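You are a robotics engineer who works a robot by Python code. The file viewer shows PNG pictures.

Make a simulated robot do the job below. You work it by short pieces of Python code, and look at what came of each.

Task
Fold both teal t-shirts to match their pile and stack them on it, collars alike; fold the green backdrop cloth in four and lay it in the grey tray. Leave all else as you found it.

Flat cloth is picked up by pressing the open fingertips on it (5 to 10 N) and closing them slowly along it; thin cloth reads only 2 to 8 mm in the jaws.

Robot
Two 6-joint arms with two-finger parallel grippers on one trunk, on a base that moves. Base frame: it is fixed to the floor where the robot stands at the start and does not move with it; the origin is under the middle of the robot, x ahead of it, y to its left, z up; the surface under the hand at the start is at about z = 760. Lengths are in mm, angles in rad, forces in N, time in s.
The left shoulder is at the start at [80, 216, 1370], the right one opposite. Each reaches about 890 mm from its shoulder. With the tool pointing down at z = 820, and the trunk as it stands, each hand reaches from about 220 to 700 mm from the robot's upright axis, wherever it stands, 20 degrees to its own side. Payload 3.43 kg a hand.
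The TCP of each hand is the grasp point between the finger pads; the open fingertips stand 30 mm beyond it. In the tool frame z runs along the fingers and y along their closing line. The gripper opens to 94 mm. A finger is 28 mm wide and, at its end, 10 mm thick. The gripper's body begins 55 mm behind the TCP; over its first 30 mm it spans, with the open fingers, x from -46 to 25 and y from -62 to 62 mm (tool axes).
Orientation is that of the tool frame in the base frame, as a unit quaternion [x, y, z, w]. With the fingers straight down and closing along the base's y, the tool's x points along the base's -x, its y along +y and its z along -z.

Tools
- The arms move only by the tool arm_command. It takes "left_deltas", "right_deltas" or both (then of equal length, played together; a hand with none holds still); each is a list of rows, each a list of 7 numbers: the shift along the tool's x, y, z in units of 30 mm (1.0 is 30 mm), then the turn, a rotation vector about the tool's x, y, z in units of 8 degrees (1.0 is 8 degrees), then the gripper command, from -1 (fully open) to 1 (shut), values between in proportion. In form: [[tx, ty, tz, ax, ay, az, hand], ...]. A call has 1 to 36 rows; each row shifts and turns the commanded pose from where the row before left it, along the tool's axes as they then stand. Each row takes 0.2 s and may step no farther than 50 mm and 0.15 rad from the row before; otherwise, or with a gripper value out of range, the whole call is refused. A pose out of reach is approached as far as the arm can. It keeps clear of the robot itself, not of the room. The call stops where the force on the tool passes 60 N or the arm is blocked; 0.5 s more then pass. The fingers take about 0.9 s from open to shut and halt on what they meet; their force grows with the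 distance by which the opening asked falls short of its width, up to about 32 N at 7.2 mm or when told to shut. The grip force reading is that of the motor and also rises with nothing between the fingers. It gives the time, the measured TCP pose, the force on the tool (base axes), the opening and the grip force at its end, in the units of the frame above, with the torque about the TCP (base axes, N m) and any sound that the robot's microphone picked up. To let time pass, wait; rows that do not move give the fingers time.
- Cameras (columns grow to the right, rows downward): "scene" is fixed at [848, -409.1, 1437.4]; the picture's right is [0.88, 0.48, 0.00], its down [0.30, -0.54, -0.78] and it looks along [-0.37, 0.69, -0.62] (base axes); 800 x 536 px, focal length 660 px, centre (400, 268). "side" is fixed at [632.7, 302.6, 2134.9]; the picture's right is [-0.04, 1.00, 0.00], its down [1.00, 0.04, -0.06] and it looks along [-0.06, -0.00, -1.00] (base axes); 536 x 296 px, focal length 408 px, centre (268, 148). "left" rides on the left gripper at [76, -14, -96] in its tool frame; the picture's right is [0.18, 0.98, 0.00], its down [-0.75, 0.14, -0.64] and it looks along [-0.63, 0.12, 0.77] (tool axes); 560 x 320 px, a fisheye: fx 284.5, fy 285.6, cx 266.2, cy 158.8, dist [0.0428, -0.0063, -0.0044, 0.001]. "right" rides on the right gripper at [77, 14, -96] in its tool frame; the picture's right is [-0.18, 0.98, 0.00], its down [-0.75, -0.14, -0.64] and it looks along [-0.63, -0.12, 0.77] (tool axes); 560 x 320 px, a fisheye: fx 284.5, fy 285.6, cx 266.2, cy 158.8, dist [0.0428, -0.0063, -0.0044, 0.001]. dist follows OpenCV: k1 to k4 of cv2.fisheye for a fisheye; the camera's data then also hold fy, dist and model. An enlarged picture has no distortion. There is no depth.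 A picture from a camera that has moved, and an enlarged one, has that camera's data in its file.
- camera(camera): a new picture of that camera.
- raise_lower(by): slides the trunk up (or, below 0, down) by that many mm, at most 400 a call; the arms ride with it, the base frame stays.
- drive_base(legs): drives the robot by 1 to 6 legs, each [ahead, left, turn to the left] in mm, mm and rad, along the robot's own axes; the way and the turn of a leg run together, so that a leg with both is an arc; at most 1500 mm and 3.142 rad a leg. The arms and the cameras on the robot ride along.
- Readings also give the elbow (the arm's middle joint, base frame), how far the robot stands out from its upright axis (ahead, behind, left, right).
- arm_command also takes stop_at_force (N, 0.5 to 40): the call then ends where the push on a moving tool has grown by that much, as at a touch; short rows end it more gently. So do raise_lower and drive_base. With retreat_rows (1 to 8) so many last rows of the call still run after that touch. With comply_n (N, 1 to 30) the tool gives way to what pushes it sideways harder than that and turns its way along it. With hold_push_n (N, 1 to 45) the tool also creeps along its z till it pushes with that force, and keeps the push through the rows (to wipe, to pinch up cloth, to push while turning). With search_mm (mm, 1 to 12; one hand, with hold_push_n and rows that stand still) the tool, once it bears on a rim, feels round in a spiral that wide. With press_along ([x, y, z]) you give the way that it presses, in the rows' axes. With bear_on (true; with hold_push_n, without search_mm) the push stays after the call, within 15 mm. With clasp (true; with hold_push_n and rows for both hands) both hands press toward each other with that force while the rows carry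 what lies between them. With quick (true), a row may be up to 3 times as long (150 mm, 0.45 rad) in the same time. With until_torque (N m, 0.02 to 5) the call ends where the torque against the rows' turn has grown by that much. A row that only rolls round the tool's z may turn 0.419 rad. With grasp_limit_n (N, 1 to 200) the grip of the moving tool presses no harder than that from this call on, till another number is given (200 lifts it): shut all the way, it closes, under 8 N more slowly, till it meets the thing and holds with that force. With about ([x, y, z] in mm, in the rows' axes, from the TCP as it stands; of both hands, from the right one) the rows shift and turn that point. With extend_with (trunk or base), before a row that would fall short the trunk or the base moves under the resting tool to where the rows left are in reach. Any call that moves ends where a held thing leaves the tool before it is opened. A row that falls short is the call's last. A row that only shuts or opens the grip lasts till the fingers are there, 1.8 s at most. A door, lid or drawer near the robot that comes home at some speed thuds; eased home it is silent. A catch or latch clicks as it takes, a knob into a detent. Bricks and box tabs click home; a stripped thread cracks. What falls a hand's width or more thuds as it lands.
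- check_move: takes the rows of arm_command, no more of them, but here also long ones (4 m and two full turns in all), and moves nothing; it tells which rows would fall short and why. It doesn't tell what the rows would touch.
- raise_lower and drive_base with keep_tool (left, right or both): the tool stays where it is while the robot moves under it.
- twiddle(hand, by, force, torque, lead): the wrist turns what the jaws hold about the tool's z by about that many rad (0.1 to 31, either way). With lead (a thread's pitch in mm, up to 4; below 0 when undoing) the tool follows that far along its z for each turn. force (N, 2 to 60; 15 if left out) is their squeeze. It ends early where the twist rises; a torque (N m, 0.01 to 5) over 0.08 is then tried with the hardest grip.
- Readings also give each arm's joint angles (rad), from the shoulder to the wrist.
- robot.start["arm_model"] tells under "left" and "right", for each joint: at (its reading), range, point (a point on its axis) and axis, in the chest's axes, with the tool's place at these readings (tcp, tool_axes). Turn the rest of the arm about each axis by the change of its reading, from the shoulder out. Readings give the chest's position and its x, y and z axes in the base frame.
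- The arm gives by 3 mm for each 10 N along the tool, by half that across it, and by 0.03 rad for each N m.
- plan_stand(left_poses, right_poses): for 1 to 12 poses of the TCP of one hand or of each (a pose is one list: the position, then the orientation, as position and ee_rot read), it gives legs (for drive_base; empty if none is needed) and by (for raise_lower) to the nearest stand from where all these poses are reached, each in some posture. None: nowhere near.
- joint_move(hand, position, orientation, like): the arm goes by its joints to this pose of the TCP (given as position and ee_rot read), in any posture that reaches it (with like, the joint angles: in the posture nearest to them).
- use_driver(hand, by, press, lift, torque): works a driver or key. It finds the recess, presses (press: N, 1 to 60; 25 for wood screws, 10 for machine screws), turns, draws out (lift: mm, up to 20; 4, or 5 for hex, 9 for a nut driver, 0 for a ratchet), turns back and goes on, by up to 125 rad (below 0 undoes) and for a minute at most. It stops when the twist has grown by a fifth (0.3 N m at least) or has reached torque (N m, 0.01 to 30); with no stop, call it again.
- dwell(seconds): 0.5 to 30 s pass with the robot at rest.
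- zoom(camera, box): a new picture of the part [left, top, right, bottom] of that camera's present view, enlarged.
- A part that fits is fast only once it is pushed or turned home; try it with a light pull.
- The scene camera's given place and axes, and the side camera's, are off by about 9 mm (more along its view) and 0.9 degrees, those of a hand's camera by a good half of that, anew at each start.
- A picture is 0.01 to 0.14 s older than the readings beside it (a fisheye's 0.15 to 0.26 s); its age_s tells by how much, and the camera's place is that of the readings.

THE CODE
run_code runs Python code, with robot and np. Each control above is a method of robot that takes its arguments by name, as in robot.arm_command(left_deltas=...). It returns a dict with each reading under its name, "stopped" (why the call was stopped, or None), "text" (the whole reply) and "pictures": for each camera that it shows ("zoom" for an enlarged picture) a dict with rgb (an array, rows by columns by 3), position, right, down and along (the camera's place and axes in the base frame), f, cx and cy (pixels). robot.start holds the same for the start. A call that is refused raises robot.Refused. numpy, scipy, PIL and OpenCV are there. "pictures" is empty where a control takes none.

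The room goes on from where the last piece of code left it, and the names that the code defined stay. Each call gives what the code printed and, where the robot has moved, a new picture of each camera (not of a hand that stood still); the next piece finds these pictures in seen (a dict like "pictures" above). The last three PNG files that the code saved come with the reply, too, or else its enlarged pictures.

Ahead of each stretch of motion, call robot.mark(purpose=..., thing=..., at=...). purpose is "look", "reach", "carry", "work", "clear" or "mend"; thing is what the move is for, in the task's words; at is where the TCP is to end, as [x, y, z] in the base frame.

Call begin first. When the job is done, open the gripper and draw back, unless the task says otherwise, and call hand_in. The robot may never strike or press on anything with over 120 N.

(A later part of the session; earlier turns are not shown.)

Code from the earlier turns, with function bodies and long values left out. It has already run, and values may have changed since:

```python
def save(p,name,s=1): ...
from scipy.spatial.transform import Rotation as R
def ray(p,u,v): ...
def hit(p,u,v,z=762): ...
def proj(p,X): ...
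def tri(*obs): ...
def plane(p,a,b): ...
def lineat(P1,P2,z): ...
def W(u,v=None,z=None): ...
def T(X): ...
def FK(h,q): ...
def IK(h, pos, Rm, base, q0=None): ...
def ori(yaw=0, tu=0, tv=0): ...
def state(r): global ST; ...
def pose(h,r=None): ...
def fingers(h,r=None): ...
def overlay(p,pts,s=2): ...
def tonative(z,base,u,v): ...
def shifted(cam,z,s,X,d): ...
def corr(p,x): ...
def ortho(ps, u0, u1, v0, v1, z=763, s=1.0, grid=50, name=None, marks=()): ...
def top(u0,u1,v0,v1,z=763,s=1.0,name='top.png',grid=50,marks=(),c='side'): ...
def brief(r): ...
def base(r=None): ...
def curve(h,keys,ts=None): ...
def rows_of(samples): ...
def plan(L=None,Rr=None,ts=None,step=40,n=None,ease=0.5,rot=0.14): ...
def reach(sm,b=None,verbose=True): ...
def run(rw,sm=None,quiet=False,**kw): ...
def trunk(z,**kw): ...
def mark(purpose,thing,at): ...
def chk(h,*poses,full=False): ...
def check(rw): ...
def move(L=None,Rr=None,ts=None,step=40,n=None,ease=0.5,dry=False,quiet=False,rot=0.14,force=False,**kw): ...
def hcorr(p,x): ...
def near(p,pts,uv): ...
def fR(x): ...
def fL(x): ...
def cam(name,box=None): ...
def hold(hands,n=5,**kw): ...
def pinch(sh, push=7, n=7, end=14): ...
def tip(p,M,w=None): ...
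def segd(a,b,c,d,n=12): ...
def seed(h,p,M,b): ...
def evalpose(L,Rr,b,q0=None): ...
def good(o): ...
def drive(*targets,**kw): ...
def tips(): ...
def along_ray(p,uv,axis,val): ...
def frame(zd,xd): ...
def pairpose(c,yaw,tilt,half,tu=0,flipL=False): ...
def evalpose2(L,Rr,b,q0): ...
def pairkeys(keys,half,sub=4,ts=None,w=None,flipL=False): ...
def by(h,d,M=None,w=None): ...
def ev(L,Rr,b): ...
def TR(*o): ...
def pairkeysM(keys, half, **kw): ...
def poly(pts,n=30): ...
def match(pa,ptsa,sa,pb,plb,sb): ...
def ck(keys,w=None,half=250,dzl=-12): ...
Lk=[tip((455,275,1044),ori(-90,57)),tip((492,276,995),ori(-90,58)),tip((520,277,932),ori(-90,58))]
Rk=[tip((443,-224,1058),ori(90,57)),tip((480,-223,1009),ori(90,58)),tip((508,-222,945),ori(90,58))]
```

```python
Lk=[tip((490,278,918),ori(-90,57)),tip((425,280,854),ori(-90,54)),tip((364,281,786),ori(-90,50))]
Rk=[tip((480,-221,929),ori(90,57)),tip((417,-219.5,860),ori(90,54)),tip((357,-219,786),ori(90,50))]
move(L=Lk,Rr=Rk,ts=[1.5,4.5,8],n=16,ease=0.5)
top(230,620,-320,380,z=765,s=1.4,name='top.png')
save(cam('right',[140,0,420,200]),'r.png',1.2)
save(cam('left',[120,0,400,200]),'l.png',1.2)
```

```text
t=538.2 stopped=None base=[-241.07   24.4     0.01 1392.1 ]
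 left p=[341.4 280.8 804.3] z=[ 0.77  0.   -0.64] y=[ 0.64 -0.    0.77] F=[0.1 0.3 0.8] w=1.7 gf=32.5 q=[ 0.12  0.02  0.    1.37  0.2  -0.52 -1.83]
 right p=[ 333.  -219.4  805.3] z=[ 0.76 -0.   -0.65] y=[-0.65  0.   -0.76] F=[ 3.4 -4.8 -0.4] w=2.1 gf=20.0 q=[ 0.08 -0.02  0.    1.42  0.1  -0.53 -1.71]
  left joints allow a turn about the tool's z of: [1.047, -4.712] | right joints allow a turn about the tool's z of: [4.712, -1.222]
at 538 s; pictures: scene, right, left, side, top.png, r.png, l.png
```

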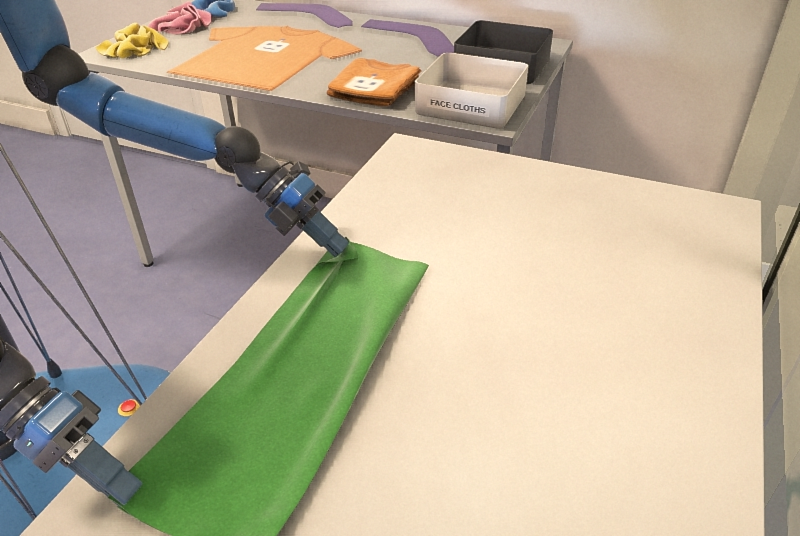

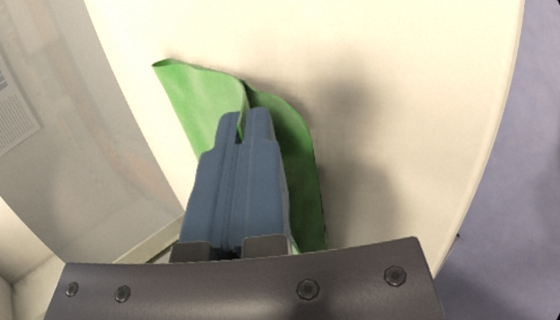

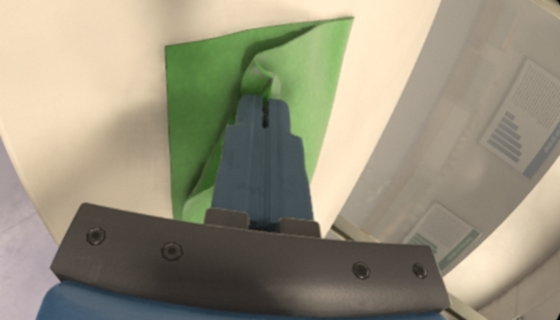

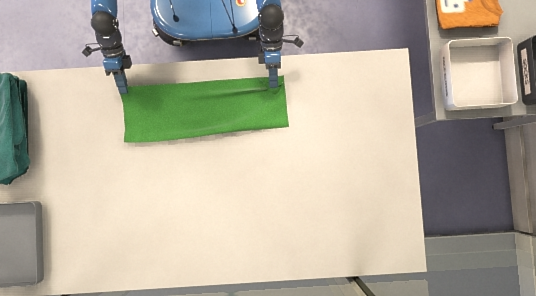

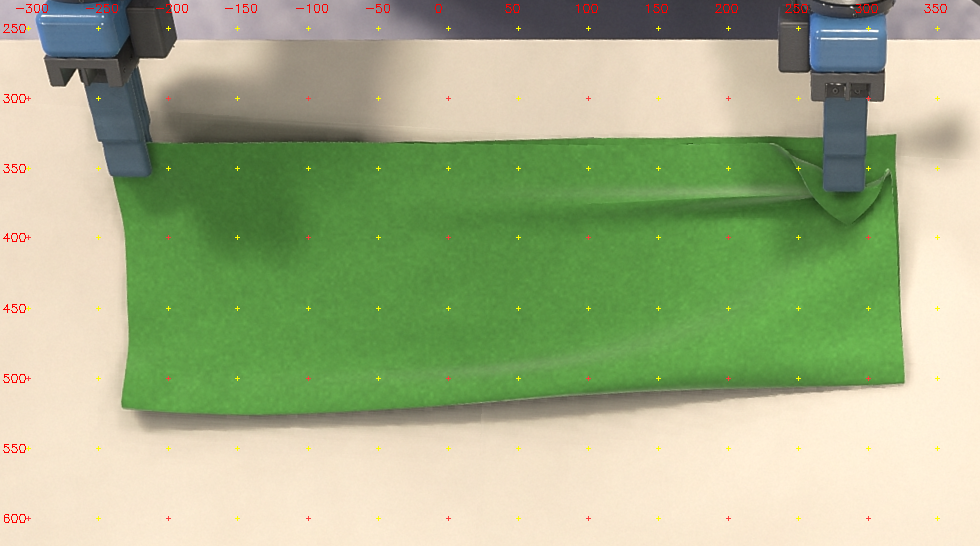

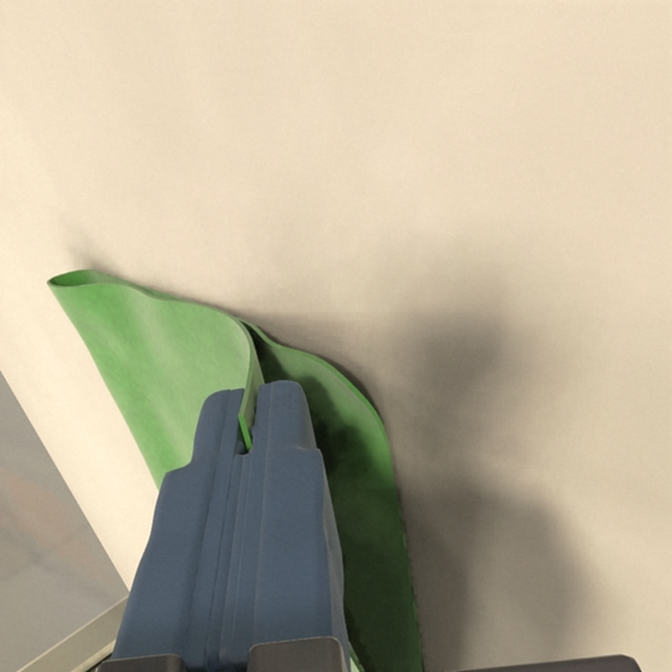

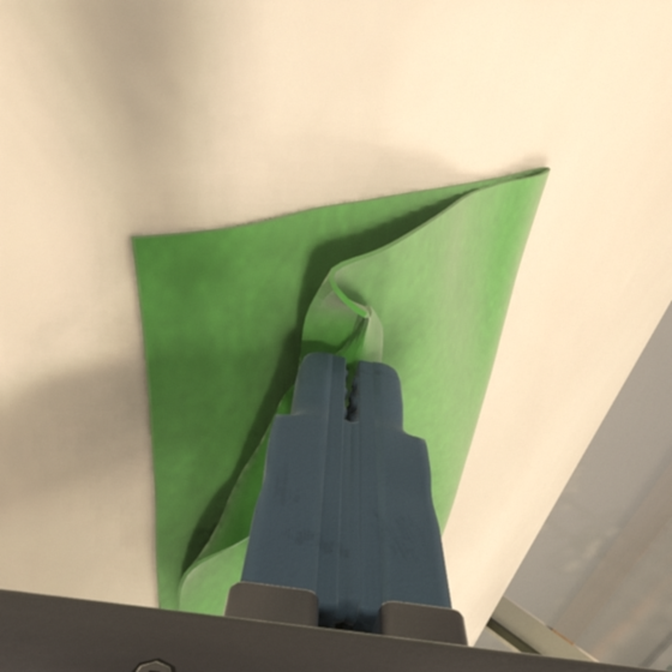

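```python
move(L=[tip((352,287,792),ori(-90,48)),tip((340,293,790),ori(-90,46))],Rr=[tip((357,-219,783),ori(90,50)),tip((357,-218,780),ori(90,50))],n=5,ease=0.4)
top(280,560,100,380,z=765,s=2.5,name='top.png')
save(cam('left',[120,0,400,200]),'l.png',1.2)
```

```text
t=539.6 stopped=None base=[-241.07   24.4     0.01 1392.1 ]
 left p=[318.2 292.9 811. ] z=[ 0.72 -0.01 -0.69] y=[ 0.69 -0.    0.72] F=[-0.1 -1.5  0.4] w=1.7 gf=32.1 q=[ 0.16 -0.03  0.    1.48  0.22 -0.66 -1.86]
 right p=[ 334.  -217.3  799.3] z=[ 0.77 -0.   -0.64] y=[-0.64 -0.   -0.77] F=[ 4.1 -2.3 -0.7] w=2.1 gf=19.7 q=[ 0.07 -0.01  0.    1.39  0.09 -0.51 -1.7 ]
  left joints allow a turn about the tool's z of: [1.047, -4.887] | right joints allow a turn about the tool's z of: [4.712, -1.222]
at 540 s; pictures: scene, right, left, side, top.png, l.png
```

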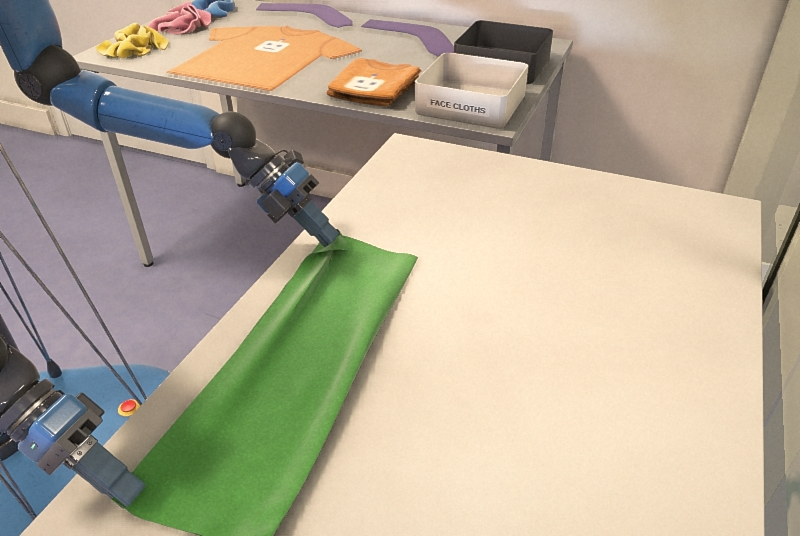

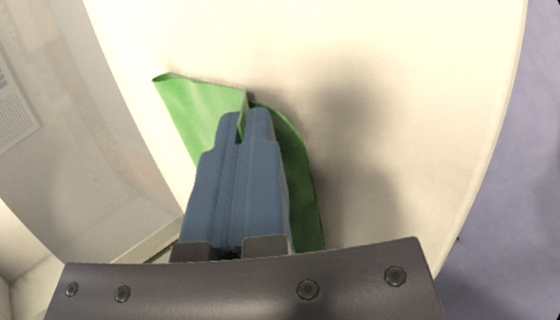

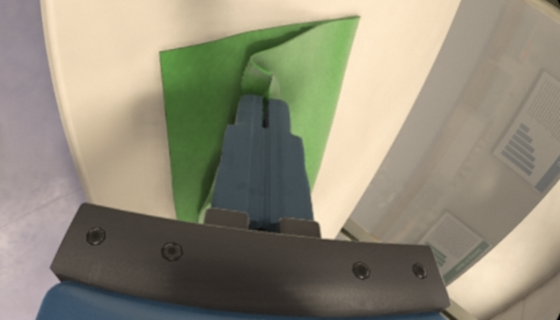

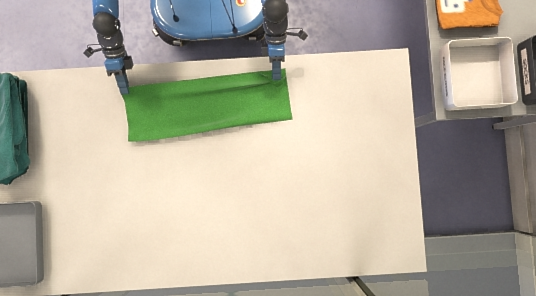

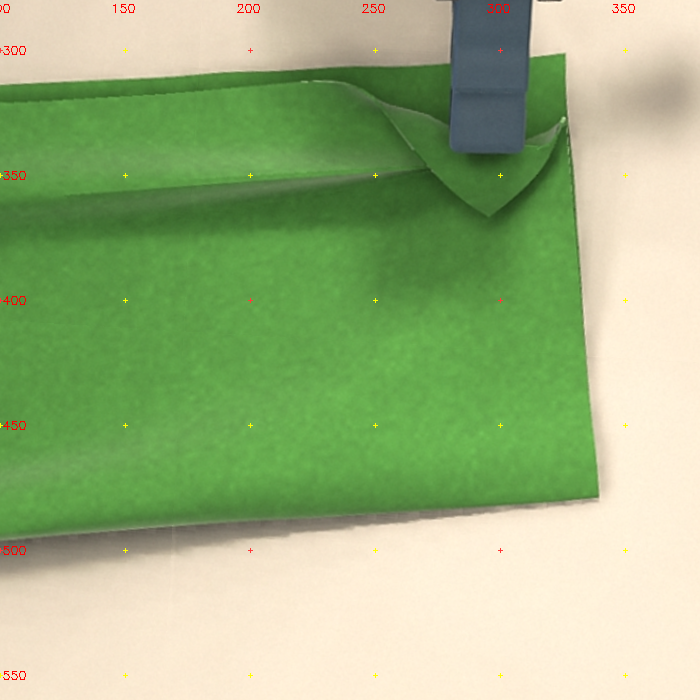

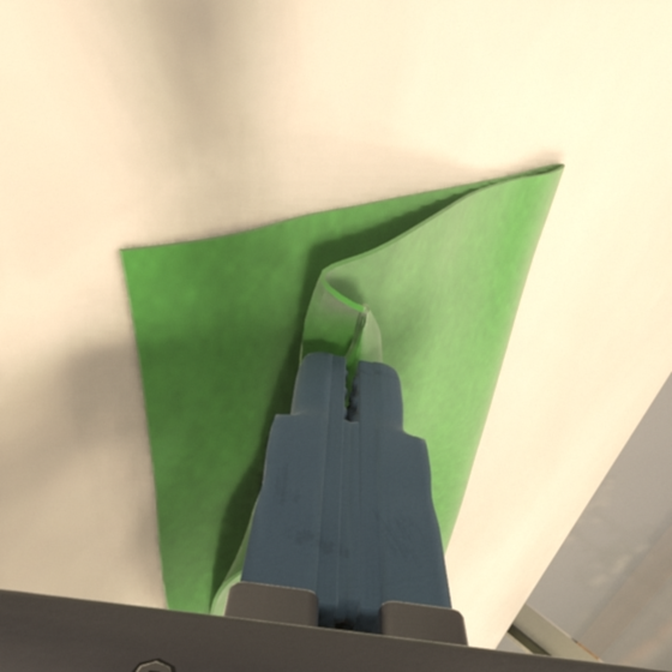

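```python
mark('clear','green backdrop cloth',(290,-218,815))
move(L=[tip((340,293,790),ori(-90,46),18),tip((318,294,792),ori(-90,44),20)],Rr=[tip((356,-218,782),ori(90,50),14),tip((322,-218,784),ori(90,48),18)],ts=[3,6],n=6,ease=0)
top(260,560,-300,380,z=765,s=1.5,name='top.png')
save(cam('left',[120,0,400,200]),'l.png',1.2)
save(cam('scene',[270,205,430,310]),'s.png',1.3)
```

```text
t=541.6 stopped=None base=[-241.17   24.41    0.01 1392.1 ]
 left p=[297.2 294.7 813.8] z=[ 0.69  0.   -0.72] y=[0.72 0.   0.69] F=[-1.  -1.6  0. ] w=18.6 gf=0.0 q=[ 0.17 -0.08  0.    1.56  0.18 -0.73 -1.83]
 right p=[ 299.9 -218.8  804.1] z=[ 0.74 -0.   -0.67] y=[-0.67  0.   -0.74] F=[ 5.6 -4.8 -1. ] w=18.1 gf=0.0 q=[ 0.09 -0.11  0.    1.52  0.11 -0.57 -1.72]
  left joints allow a turn about the tool's z of: [1.047, -4.712] | right joints allow a turn about the tool's z of: [4.712, -1.222]
at 542 s; pictures: scene, right, left, side, top.png, l.png, s.png
```

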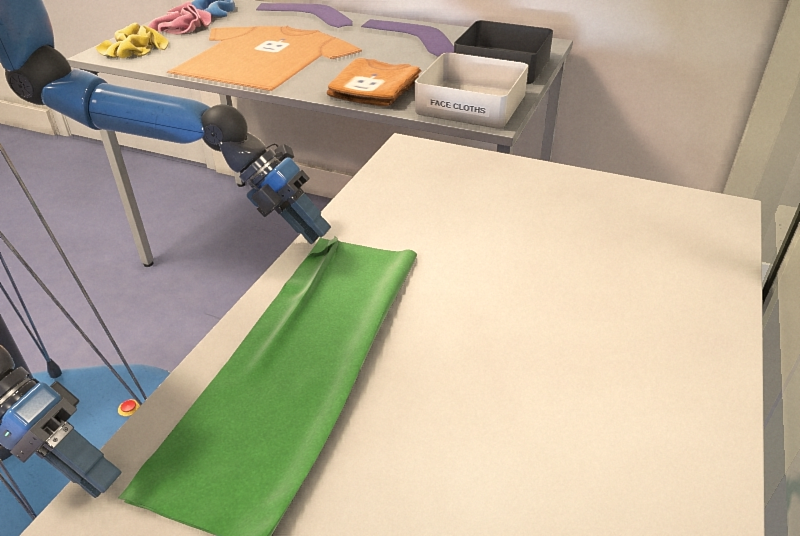

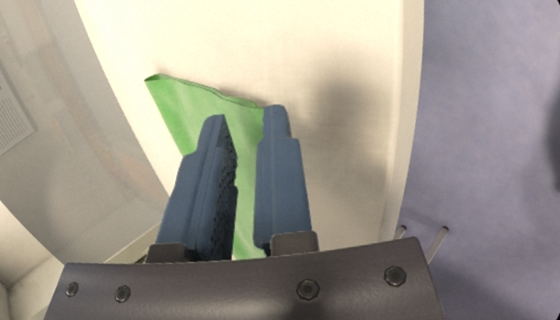

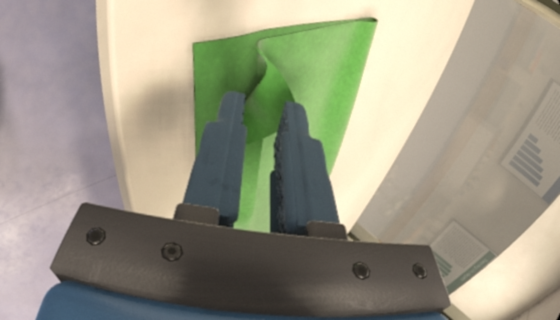

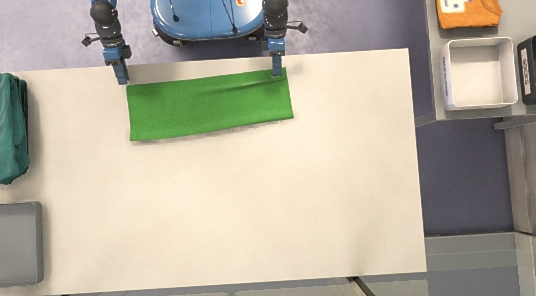

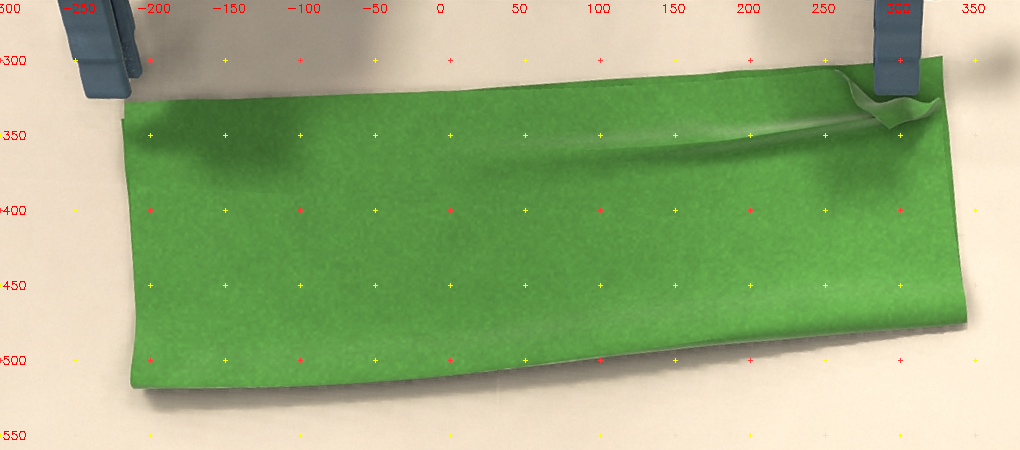

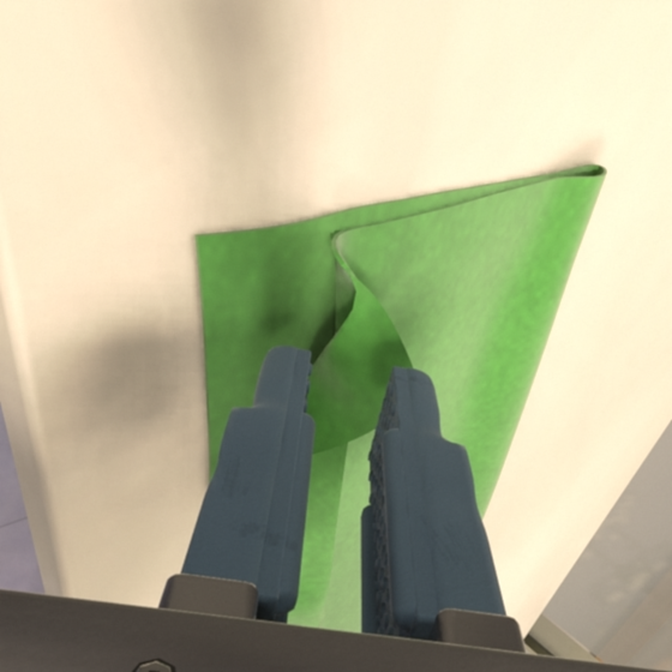

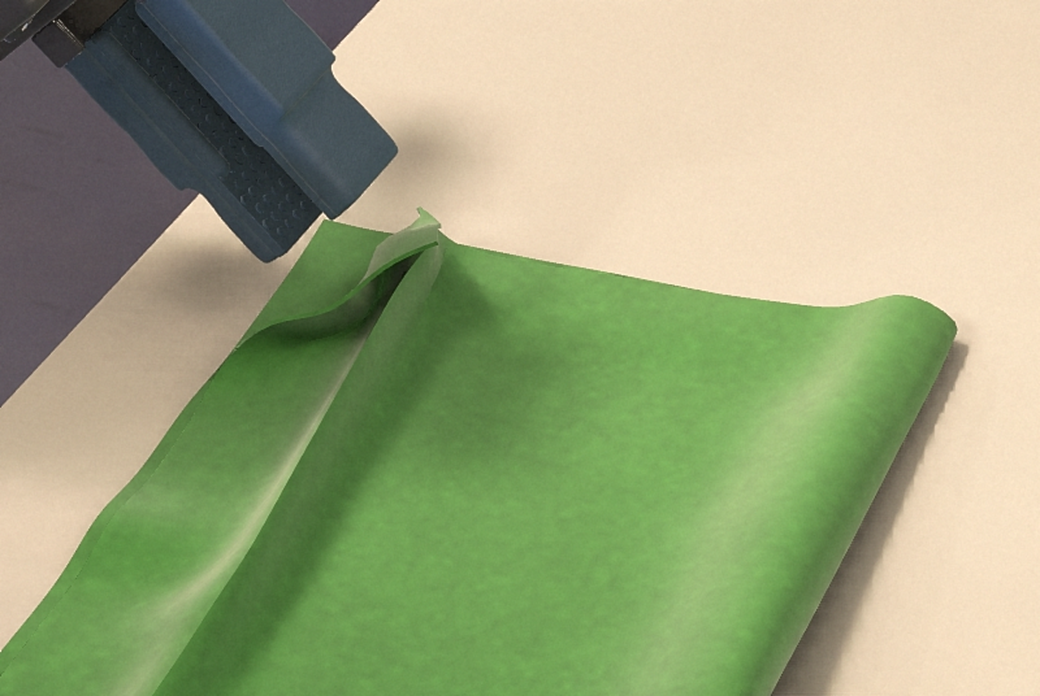

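```python
def seed(h,p,M,b):
    Rb=R.from_euler('z',b[2]).as_matrix(); wv=Rb.T@(np.array(p)-205*M[:,2]-[b[0],b[1],0]); s=1 if h=='left' else -1
    a=np.arctan2(wv[1]-s*216,wv[0]-80); Ml=Rb.T@M; yaw=np.arctan2(-Ml[0,1],Ml[1,1])
    q7=-(yaw-a); q7=(q7+np.pi)%(2*np.pi)-np.pi
    return [s*a,0.2,0,1.6,0,-1.6,np.clip(q7,-2.9,2.9)]
for hd in (15,22):
  for cz in (1392,1430):
   for bv in (110,150,190):
     for bu in (42,10):
        b=(bu,bv,np.radians(hd),cz)
        A0=(tip((317,310,762),ori(5,2,-2.5)),tip((457,322,762),ori(185,-2,-2.5)))
        A1=(tip((320,235,880),ori(3,14,5)),tip((460,245,880),ori(183,2,5)))
        o=[evalpose(*P,b) for P in (A0,A1)]
        print(hd,cz,bv,bu,[(good(x),x['aa'],x['left']['e'],x['right']['e'],x['left']['st']) for x in o],np.round(o[0]['right']['q'][-1],2))
```

```text
15 1392 110 42 [(True, 124, 0, 0, 102), (True, 129, 0, 0, 95)] -2.27
15 1392 110 10 [(True, 121, 0, 0, 102), (True, 122, 0, 0, 94)] -2.32
15 1392 150 42 [(True, 119, 0, 0, 99), (True, 119, 0, 0, 85)] -2.32
15 1392 150 10 [(False, 114, 0, 0, 100), (False, 112, 0, 0, 86)] -2.37
15 1392 190 42 [(False, 111, 0, 0, 95), (False, 108, 0, 0, 76)] -2.38
15 1392 190 10 [(False, 106, 0, 0, 96), (False, 100, 0, 0, 79)] -2.43
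15 1430 110 42 [(True, 128, 0, 0, 105), (True, 131, 0, 0, 107)] -2.28
15 1430 110 10 [(True, 128, 0, 0, 107), (True, 124, 0, 0, 105)] -2.32
15 1430 150 42 [(True, 122, 0, 0, 102), (True, 121, 0, 0, 97)] -2.32
15 1430 150 10 [(True, 120, 0, 0, 104), (False, 113, 0, 0, 97)] -2.37
15 1430 190 42 [(False, 115, 0, 0, 97), (False, 109, 0, 0, 89)] -2.38
15 1430 190 10 [(False, 111, 0, 0, 100), (False, 102, 0, 0, 91)] -2.43
22 1392 110 42 [(True, 125, 0, 0, 100), (True, 131, 0, 0, 88)] -2.26
22 1392 110 10 [(True, 121, 0, 0, 100), (True, 123, 0, 0, 89)] -2.31
22 1392 150 42 [(True, 119, 0, 0, 97), (True, 120, 0, 0, 79)] -2.31
22 1392 150 10 [(False, 114, 0, 0, 97), (False, 112, 0, 0, 81)] -2.36
22 1392 190 42 [(False, 112, 0, 0, 92), (False, 107, 0, 0, 70)] -2.37
22 1392 190 10 [(False, 106, 0, 0, 93), (False, 100, 0, 0, 73)] -2.42
22 1430 110 42 [(True, 127, 0, 0, 104), (True, 133, 0, 0, 100)] -2.26
22 1430 110 10 [(True, 125, 0, 0, 105), (True, 124, 0, 0, 99)] -2.31
22 1430 150 42 [(True, 122, 0, 0, 100), (True, 122, 0, 0, 92)] -2.31
22 1430 150 10 [(True, 118, 0, 0, 102), (False, 113, 0, 0, 93)] -2.36
22 1430 190 42 [(False, 115, 0, 0, 94), (False, 109, 0, 0, 83)] -2.37
22 1430 190 10 [(False, 110, 0, 0, 98), (False, 101, 0, 0, 85)] -2.42
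at 542 s; pictures: none, as the robot has not moved
```

```python
S2=np.array([42,90,np.radians(15)])
def tonow(k,S):
    # pose k, meant for base stand S, as it has to be set now before driving there
    b=base(); Rz=R.from_euler('z',b[2]-S[2]).as_matrix()
    return (np.array([b[0],b[1],0])+Rz@(np.array(k[0],float)-np.array([S[0],S[1],0])),Rz@k[1],k[2] if len(k)>2 else None)
mark('reach','green backdrop cloth, its left end',(317,310,791))
kl=tonow(tip((372,298,830),ori(5,3),26),S2); kr=tonow(tip((505,190,850),ori(170,0),40),S2)
move(L=[tip((270,280,835),ori(-70,34),22),kl],Rr=[tip((290,-190,835),ori(100,34),26),kr],ts=[1,3],quiet=True)
drive(tuple(S2))
print(tips())
save(cam('left',[120,0,400,200]),'l.png',1.2)
save(cam('right',[120,0,400,200]),'r.png',1.2)
```

```text
t=549.4 stopped=None base=[  43.48   82.44    0.25 1392.1 ]
 left p=[369.7 294.9 859.6] z=[ 0.05  0.   -1.  ] y=[-0.08  1.   -0.  ] F=[-0.8 -0.7 -0.2] w=24.7 gf=0.1 q=[-0.32 -0.16  0.    1.96 -0.01 -1.75  0.15]
 right p=[503.3 186.9 881.2] z=[ 0.  0. -1.] y=[-0.18 -0.98 -0.  ] F=[ 2.9 -1.5  1.6] w=39.0 gf=0.1 q=[-0.47  0.24  0.    1.57  0.   -1.8  -2.24]
[array([371.29, 295.05, 829.64]), array([503.43, 186.95, 851.2 ])]
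at 549 s; pictures: scene, right, left, side, l.png, r.png
```

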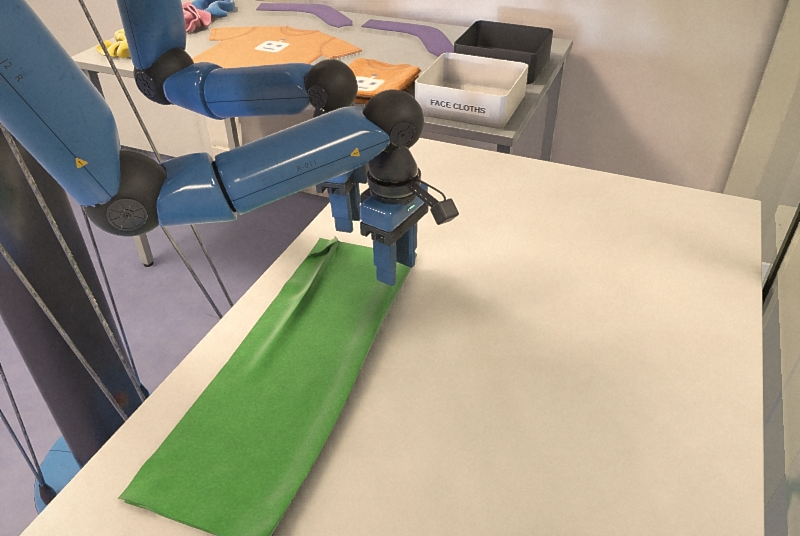

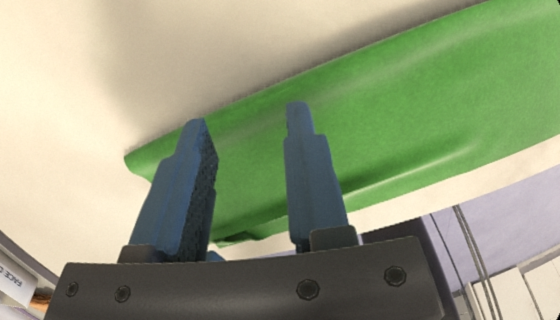

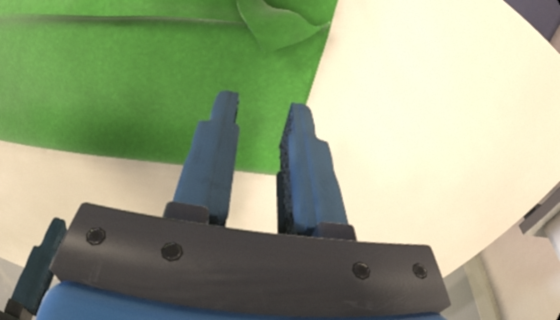

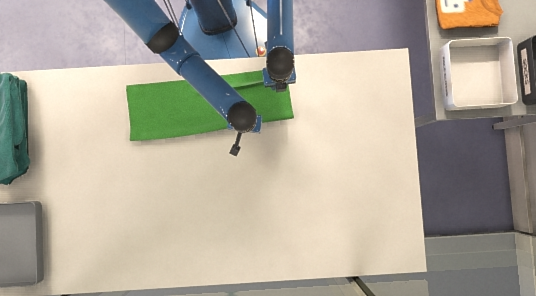

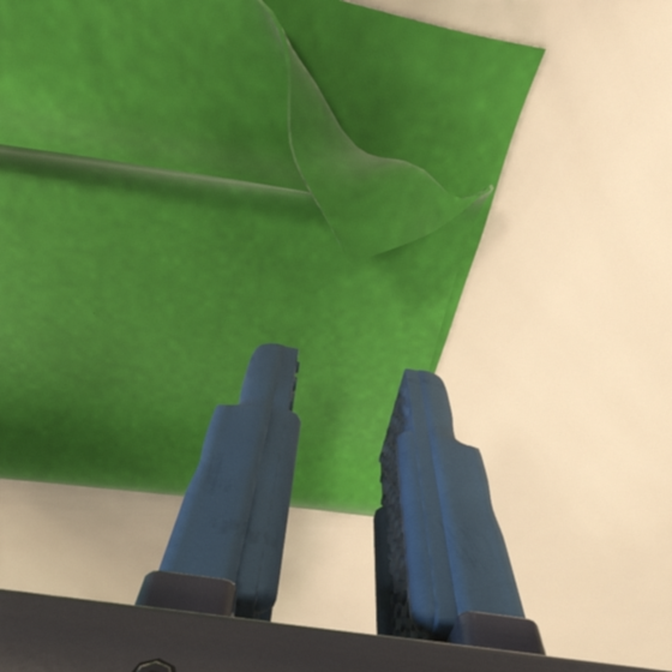

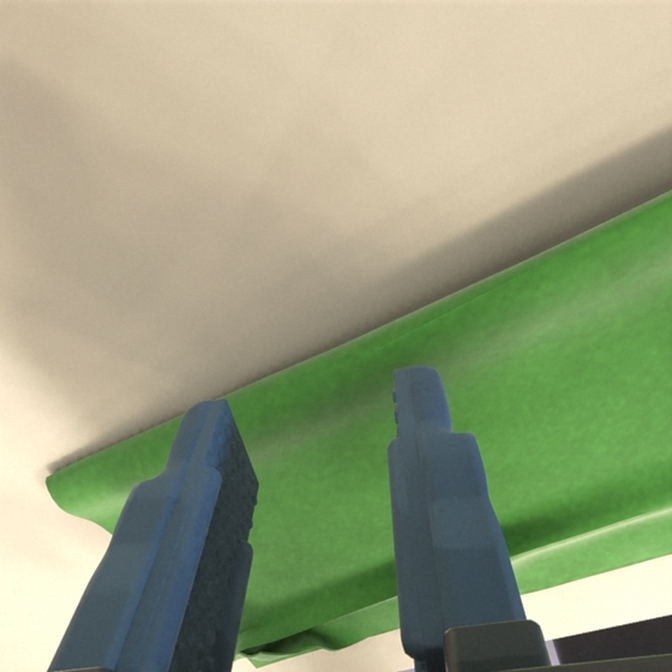

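```python
mark('work','green backdrop cloth: smooth its corner flat',(283,306,797))
Mr=ori(180,0)
move(L=[tip((376,298,790),ori(5,0),20),tip((376,298,767),ori(5,0),20)],Rr=[tip((468,152,800),Mr,30),tip((466,150,761.3),Mr,30)],ts=[3,7],n=7,ease=0.2)
move(L=[tip((345,299,766.5),ori(5,0),20),tip((312,303,766),ori(5,0),20),tip((283,307,766),ori(5,0),20),tip((283,308,805),ori(5,3),30)],ts=[2.5,5,7.5,10],n=11,ease=0.1)
save(cam('left',[120,0,400,200]),'l.png',1.2)
save(cam('scene',[270,205,430,310]),'s.png',1.3)
```

```text
t=551.8 stopped=None base=[  43.89   82.6     0.25 1392.1 ]
 left p=[375.8 297.8 797.1] z=[-0. -0. -1.] y=[-0.09  1.   -0.  ] F=[-0.2 -0.1 -0.1] w=21.7 gf=0.1 q=[-0.31 -0.12  0.    1.73  0.   -1.61  0.14]
 right p=[467.  150.5 792.9] z=[-0.  0. -1.] y=[-0. -1. -0.] F=[2.1 0.5 5.7] w=30.0 gf=0.0 q=[-0.46  0.09  0.    1.48  0.   -1.57 -2.43]
  left joints allow a turn about the tool's z of: [3.142, -2.793] | right joints allow a turn about the tool's z of: [5.411, -0.524]
t=554.6 stopped=None base=[  43.78   82.51    0.25 1392.1 ]
 left p=[281.2 308.2 834.8] z=[ 0.05 -0.   -1.  ] y=[-0.09  1.   -0.  ] F=[-0.6 -0.8 -1.3] w=29.6 gf=0.1 q=[-0.28 -0.42  0.    2.09  0.   -1.61  0.11]
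 right p=[467.1 150.8 792.9] z=[-0.  0. -1.] y=[-0. -1. -0.] F=[ 1.2 -1.2  5.6] w=29.8 gf=0.1 q=[-0.46  0.09  0.    1.48  0.   -1.57 -2.42]
  left joints allow a turn about the tool's z of: [3.142, -2.793]
at 555 s; pictures: scene, right, left, side, l.png, s.png
```

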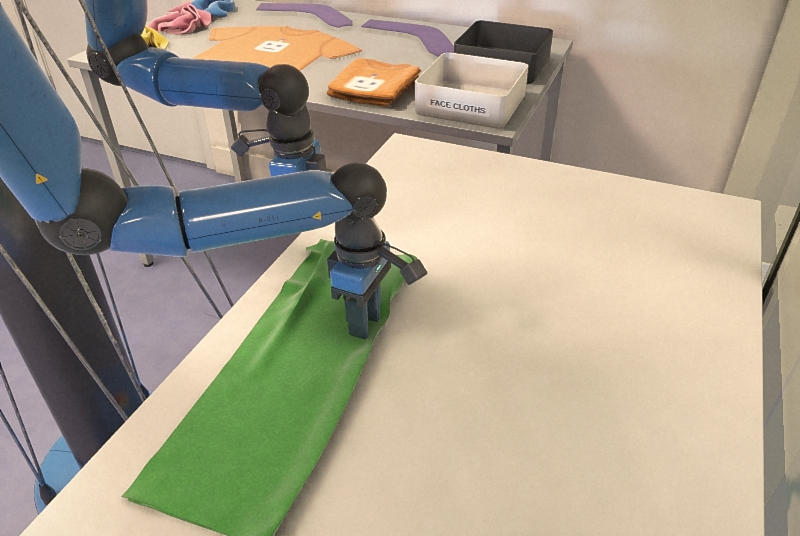

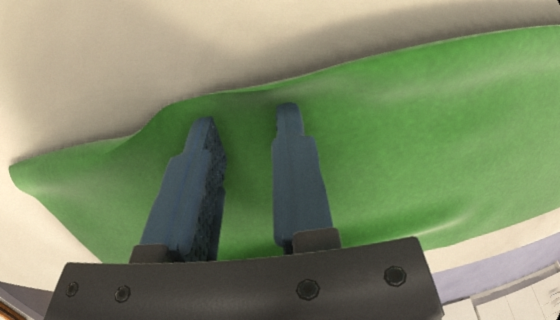

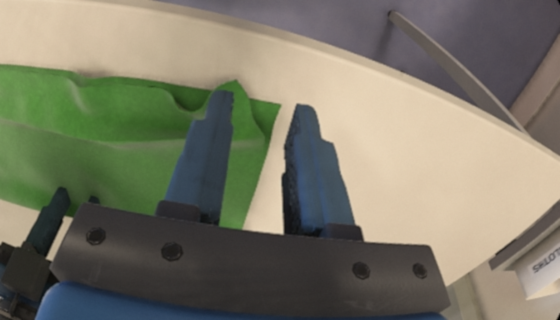

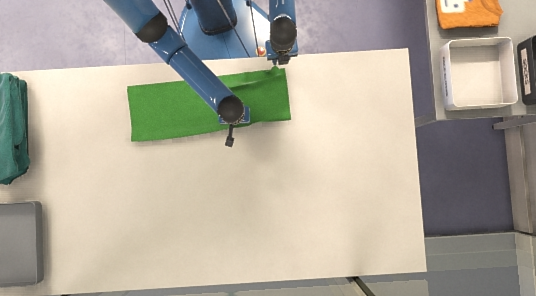

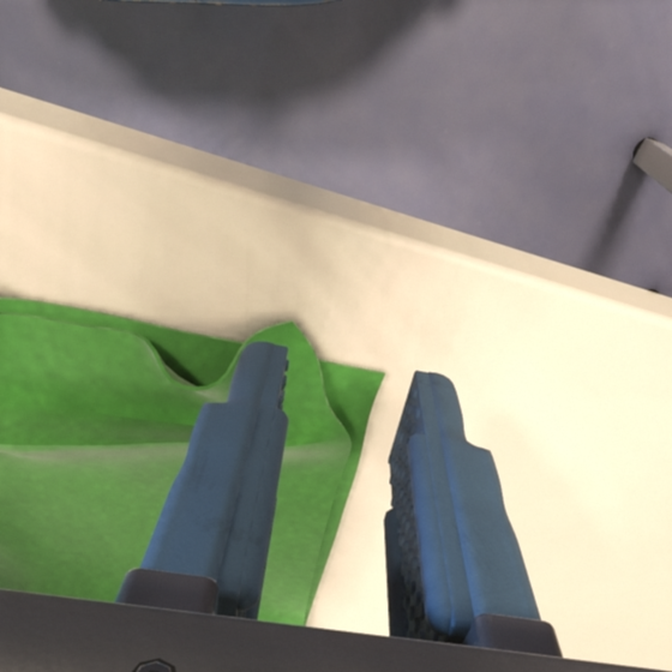

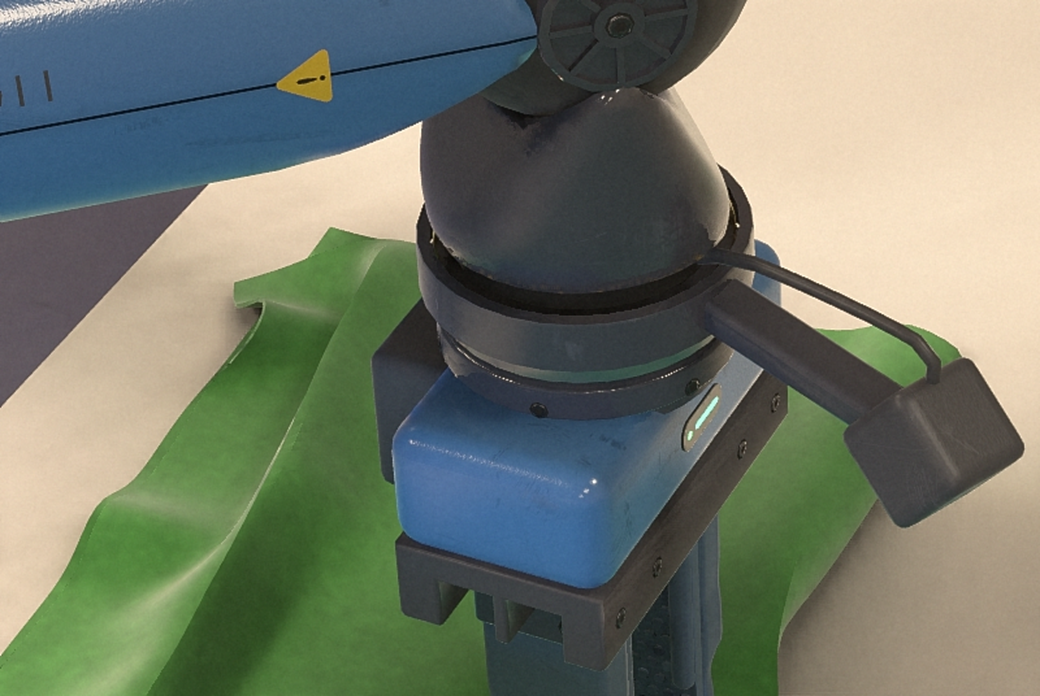

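```python
top(260,560,-300,380,z=763,s=1.6,name='top.png')
pl=cam('left',[120,0,400,200])
for q in ((385,373),(345,500),(310,615),(295,322),(350,445)): print(q,T(hit(pl,q[0]/1.2,q[1]/1.2,762)))
```

```text
(385, 373) [296.31 324.95 762.  ]
(345, 500) [357.35 327.52 762.  ]
(310, 615) [441.   331.63 762.  ]
(295, 322) [286.48 292.66 762.  ]
(350, 445) [329.19 321.93 762.  ]
at 555 s; pictures: top.png
```

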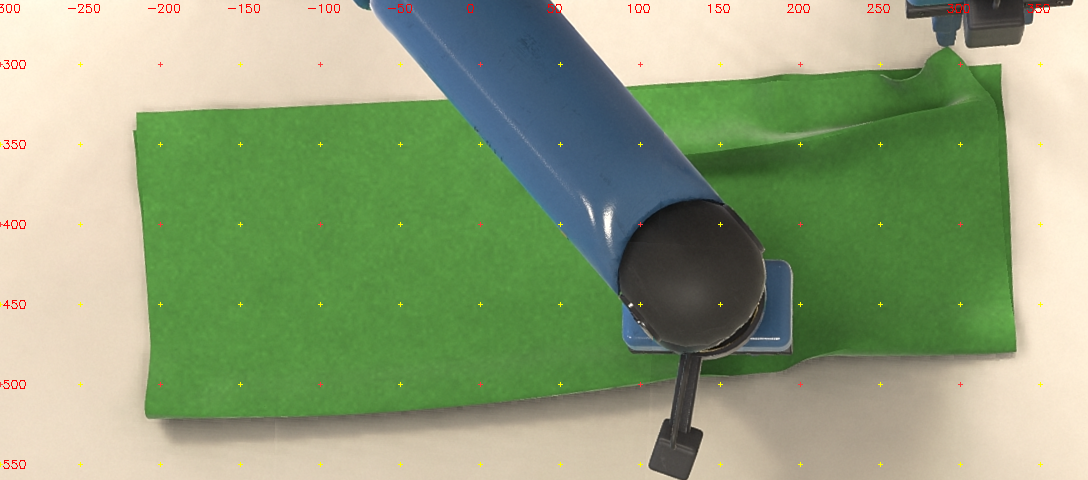

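```python
mark('reach','green backdrop cloth, its left end',(320,305,791))
ML=ori(3,1,-2.5); MR=ori(183,-1,-2.5)
Lk=[tip((295,307,805),ori(4,3),36),tip((312,305,800),ML,40),tip((320,304.5,785),ML,40),tip((320,304.5,770),ML,40)]
Rk=[tip((466,152,795),ori(180,0),32),tip((463,270,808),MR,40),tip((459,311.5,787),MR,40),tip((459,311.5,770),MR,40)]
move(L=Lk,Rr=Rk,ts=[2,6,9,11],n=11,ease=0.1)
pl=cam('left',[150,20,400,200]); save(pl,'l.png',1.2)
pr=cam('right',[130,20,380,200]); save(pr,'r.png',1.2)
```

```text
t=557.7 stopped=None base=[  43.78   82.51    0.25 1392.1 ]
 left p=[319.8 305.5 799.4] z=[ 0.02 -0.04 -1.  ] y=[-0.06  1.   -0.04] F=[-0.4  0.  -0.3] w=39.7 gf=0.1 q=[-0.26 -0.29  0.    1.88  0.04 -1.57  0.06]
 right p=[458.2 312.  797.8] z=[-0.01 -0.05 -1.  ] y=[ 0.05 -1.    0.05] F=[ 2.8 -1.6  0.5] w=39.7 gf=0.1 q=[-0.72  0.49  0.    0.92 -0.02 -1.46 -2.22]
  left joints allow a turn about the tool's z of: [2.967, -2.967] | right joints allow a turn about the tool's z of: [5.236, -0.698]
at 558 s; pictures: scene, right, left, side, l.png, r.png
```

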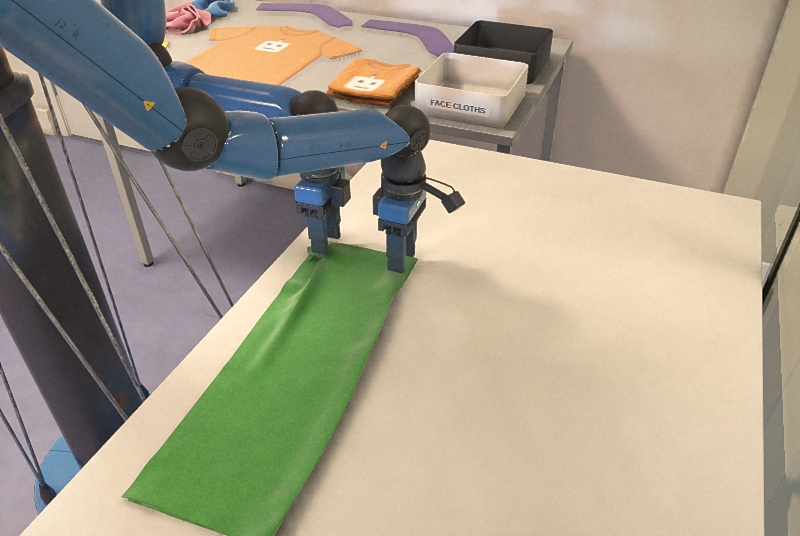

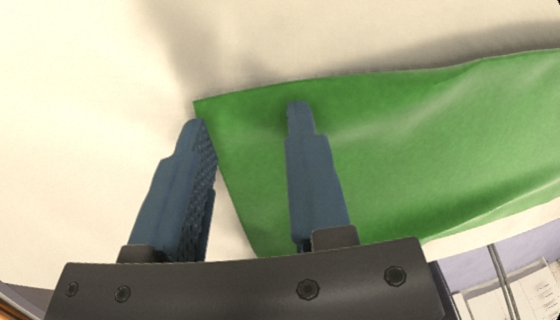

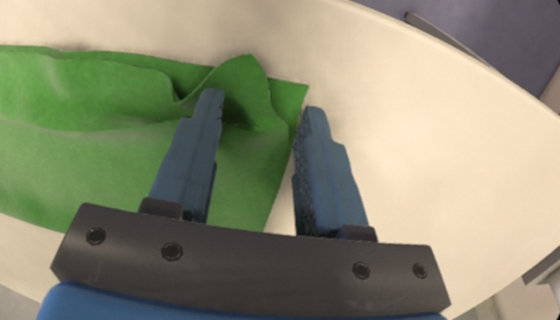

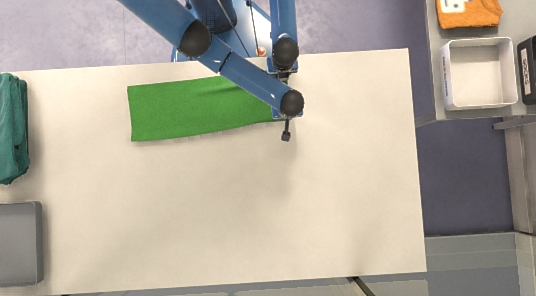

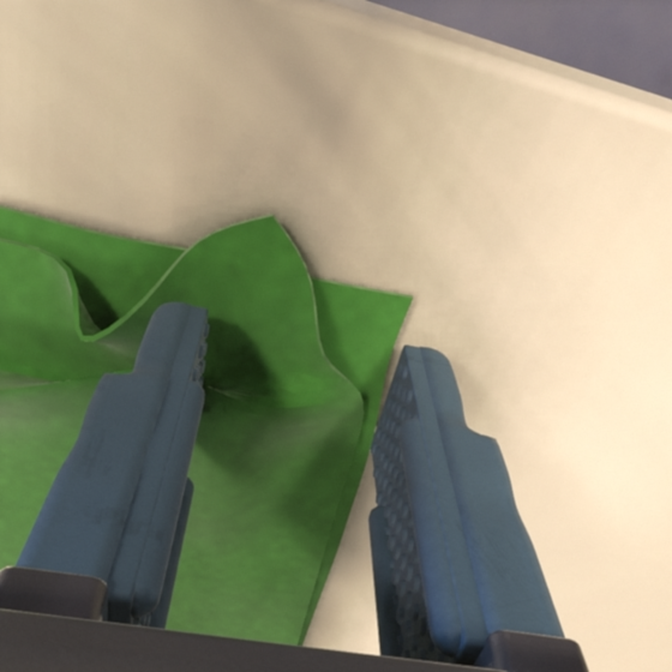

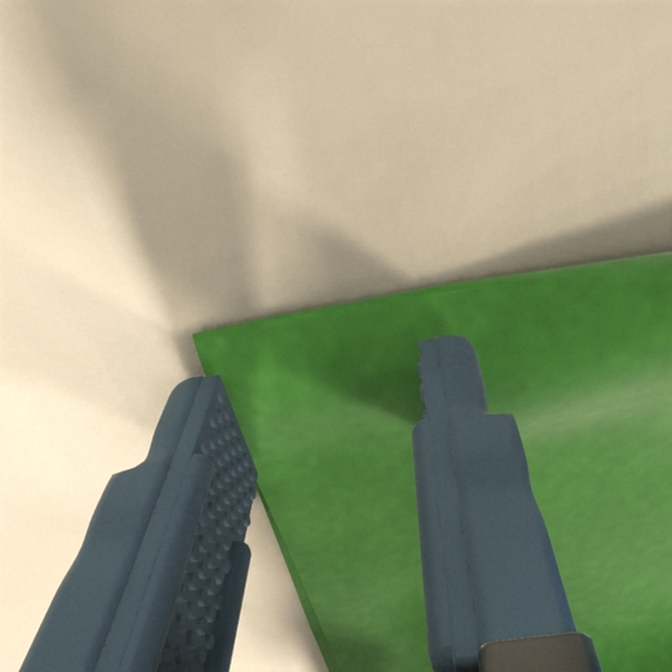

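```python
ML=ori(3,1,-3.2)
r=move(L=[tip((320,303.5,760.6),ML,40)],Rr=[tip((459,311.5,760.2),MR,40)],n=4,ease=0.3)
mark('work','green backdrop cloth: fold it in four',(350,-175,815))
r=pinch({'left':(0.05,-0.997,0.03),'right':(0.05,-0.997,0.03)},push=None,n=6,end=14)
pl=cam('left',[150,20,400,200]); save(pl,'l.png',1.2)
pr=cam('right',[130,20,380,200]); save(pr,'r.png',1.2)
```

```text
t=558.8 stopped=None base=[  43.78   82.51    0.25 1392.3 ]
 left p=[320.4 305.2 792.7] z=[ 0.01 -0.06 -1.  ] y=[-0.05  1.   -0.06] F=[-1.6 -0.5  4.8] w=39.5 gf=0.1 q=[-0.24 -0.28  0.    1.85  0.06 -1.56  0.03]
 right p=[459.9 313.2 793.7] z=[-0.02 -0.04 -1.  ] y=[ 0.05 -1.    0.04] F=[ 0.4 -0.6  6.5] w=39.5 gf=0.0 q=[-0.71  0.51  0.    0.87 -0.   -1.43 -2.22]
  left joints allow a turn about the tool's z of: [2.967, -2.967] | right joints allow a turn about the tool's z of: [5.236, -0.698]
t=560.7 stopped=None base=[  43.78   82.51    0.25 1392.1 ]
 left p=[321.  287.9 793. ] z=[ 0.02 -0.06 -1.  ] y=[-0.05  1.   -0.06] F=[-1.2 -0.3  5.8] w=2.7 gf=31.8 q=[-0.31 -0.28  0.    1.86  0.06 -1.55  0.1 ]
 right p=[460.5 296.3 793.3] z=[-0.02 -0.04 -1.  ] y=[ 0.05 -1.    0.04] F=[-0.8 -1.2  6. ] w=0.9 gf=1.8 q=[-0.7   0.45  0.    0.97 -0.01 -1.46 -2.24]
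  left joints allow a turn about the tool's z of: [2.967, -2.793] | right joints allow a turn about the tool's z of: [5.236, -0.698]
at 561 s; pictures: scene, right, left, side, l.png, r.png
```

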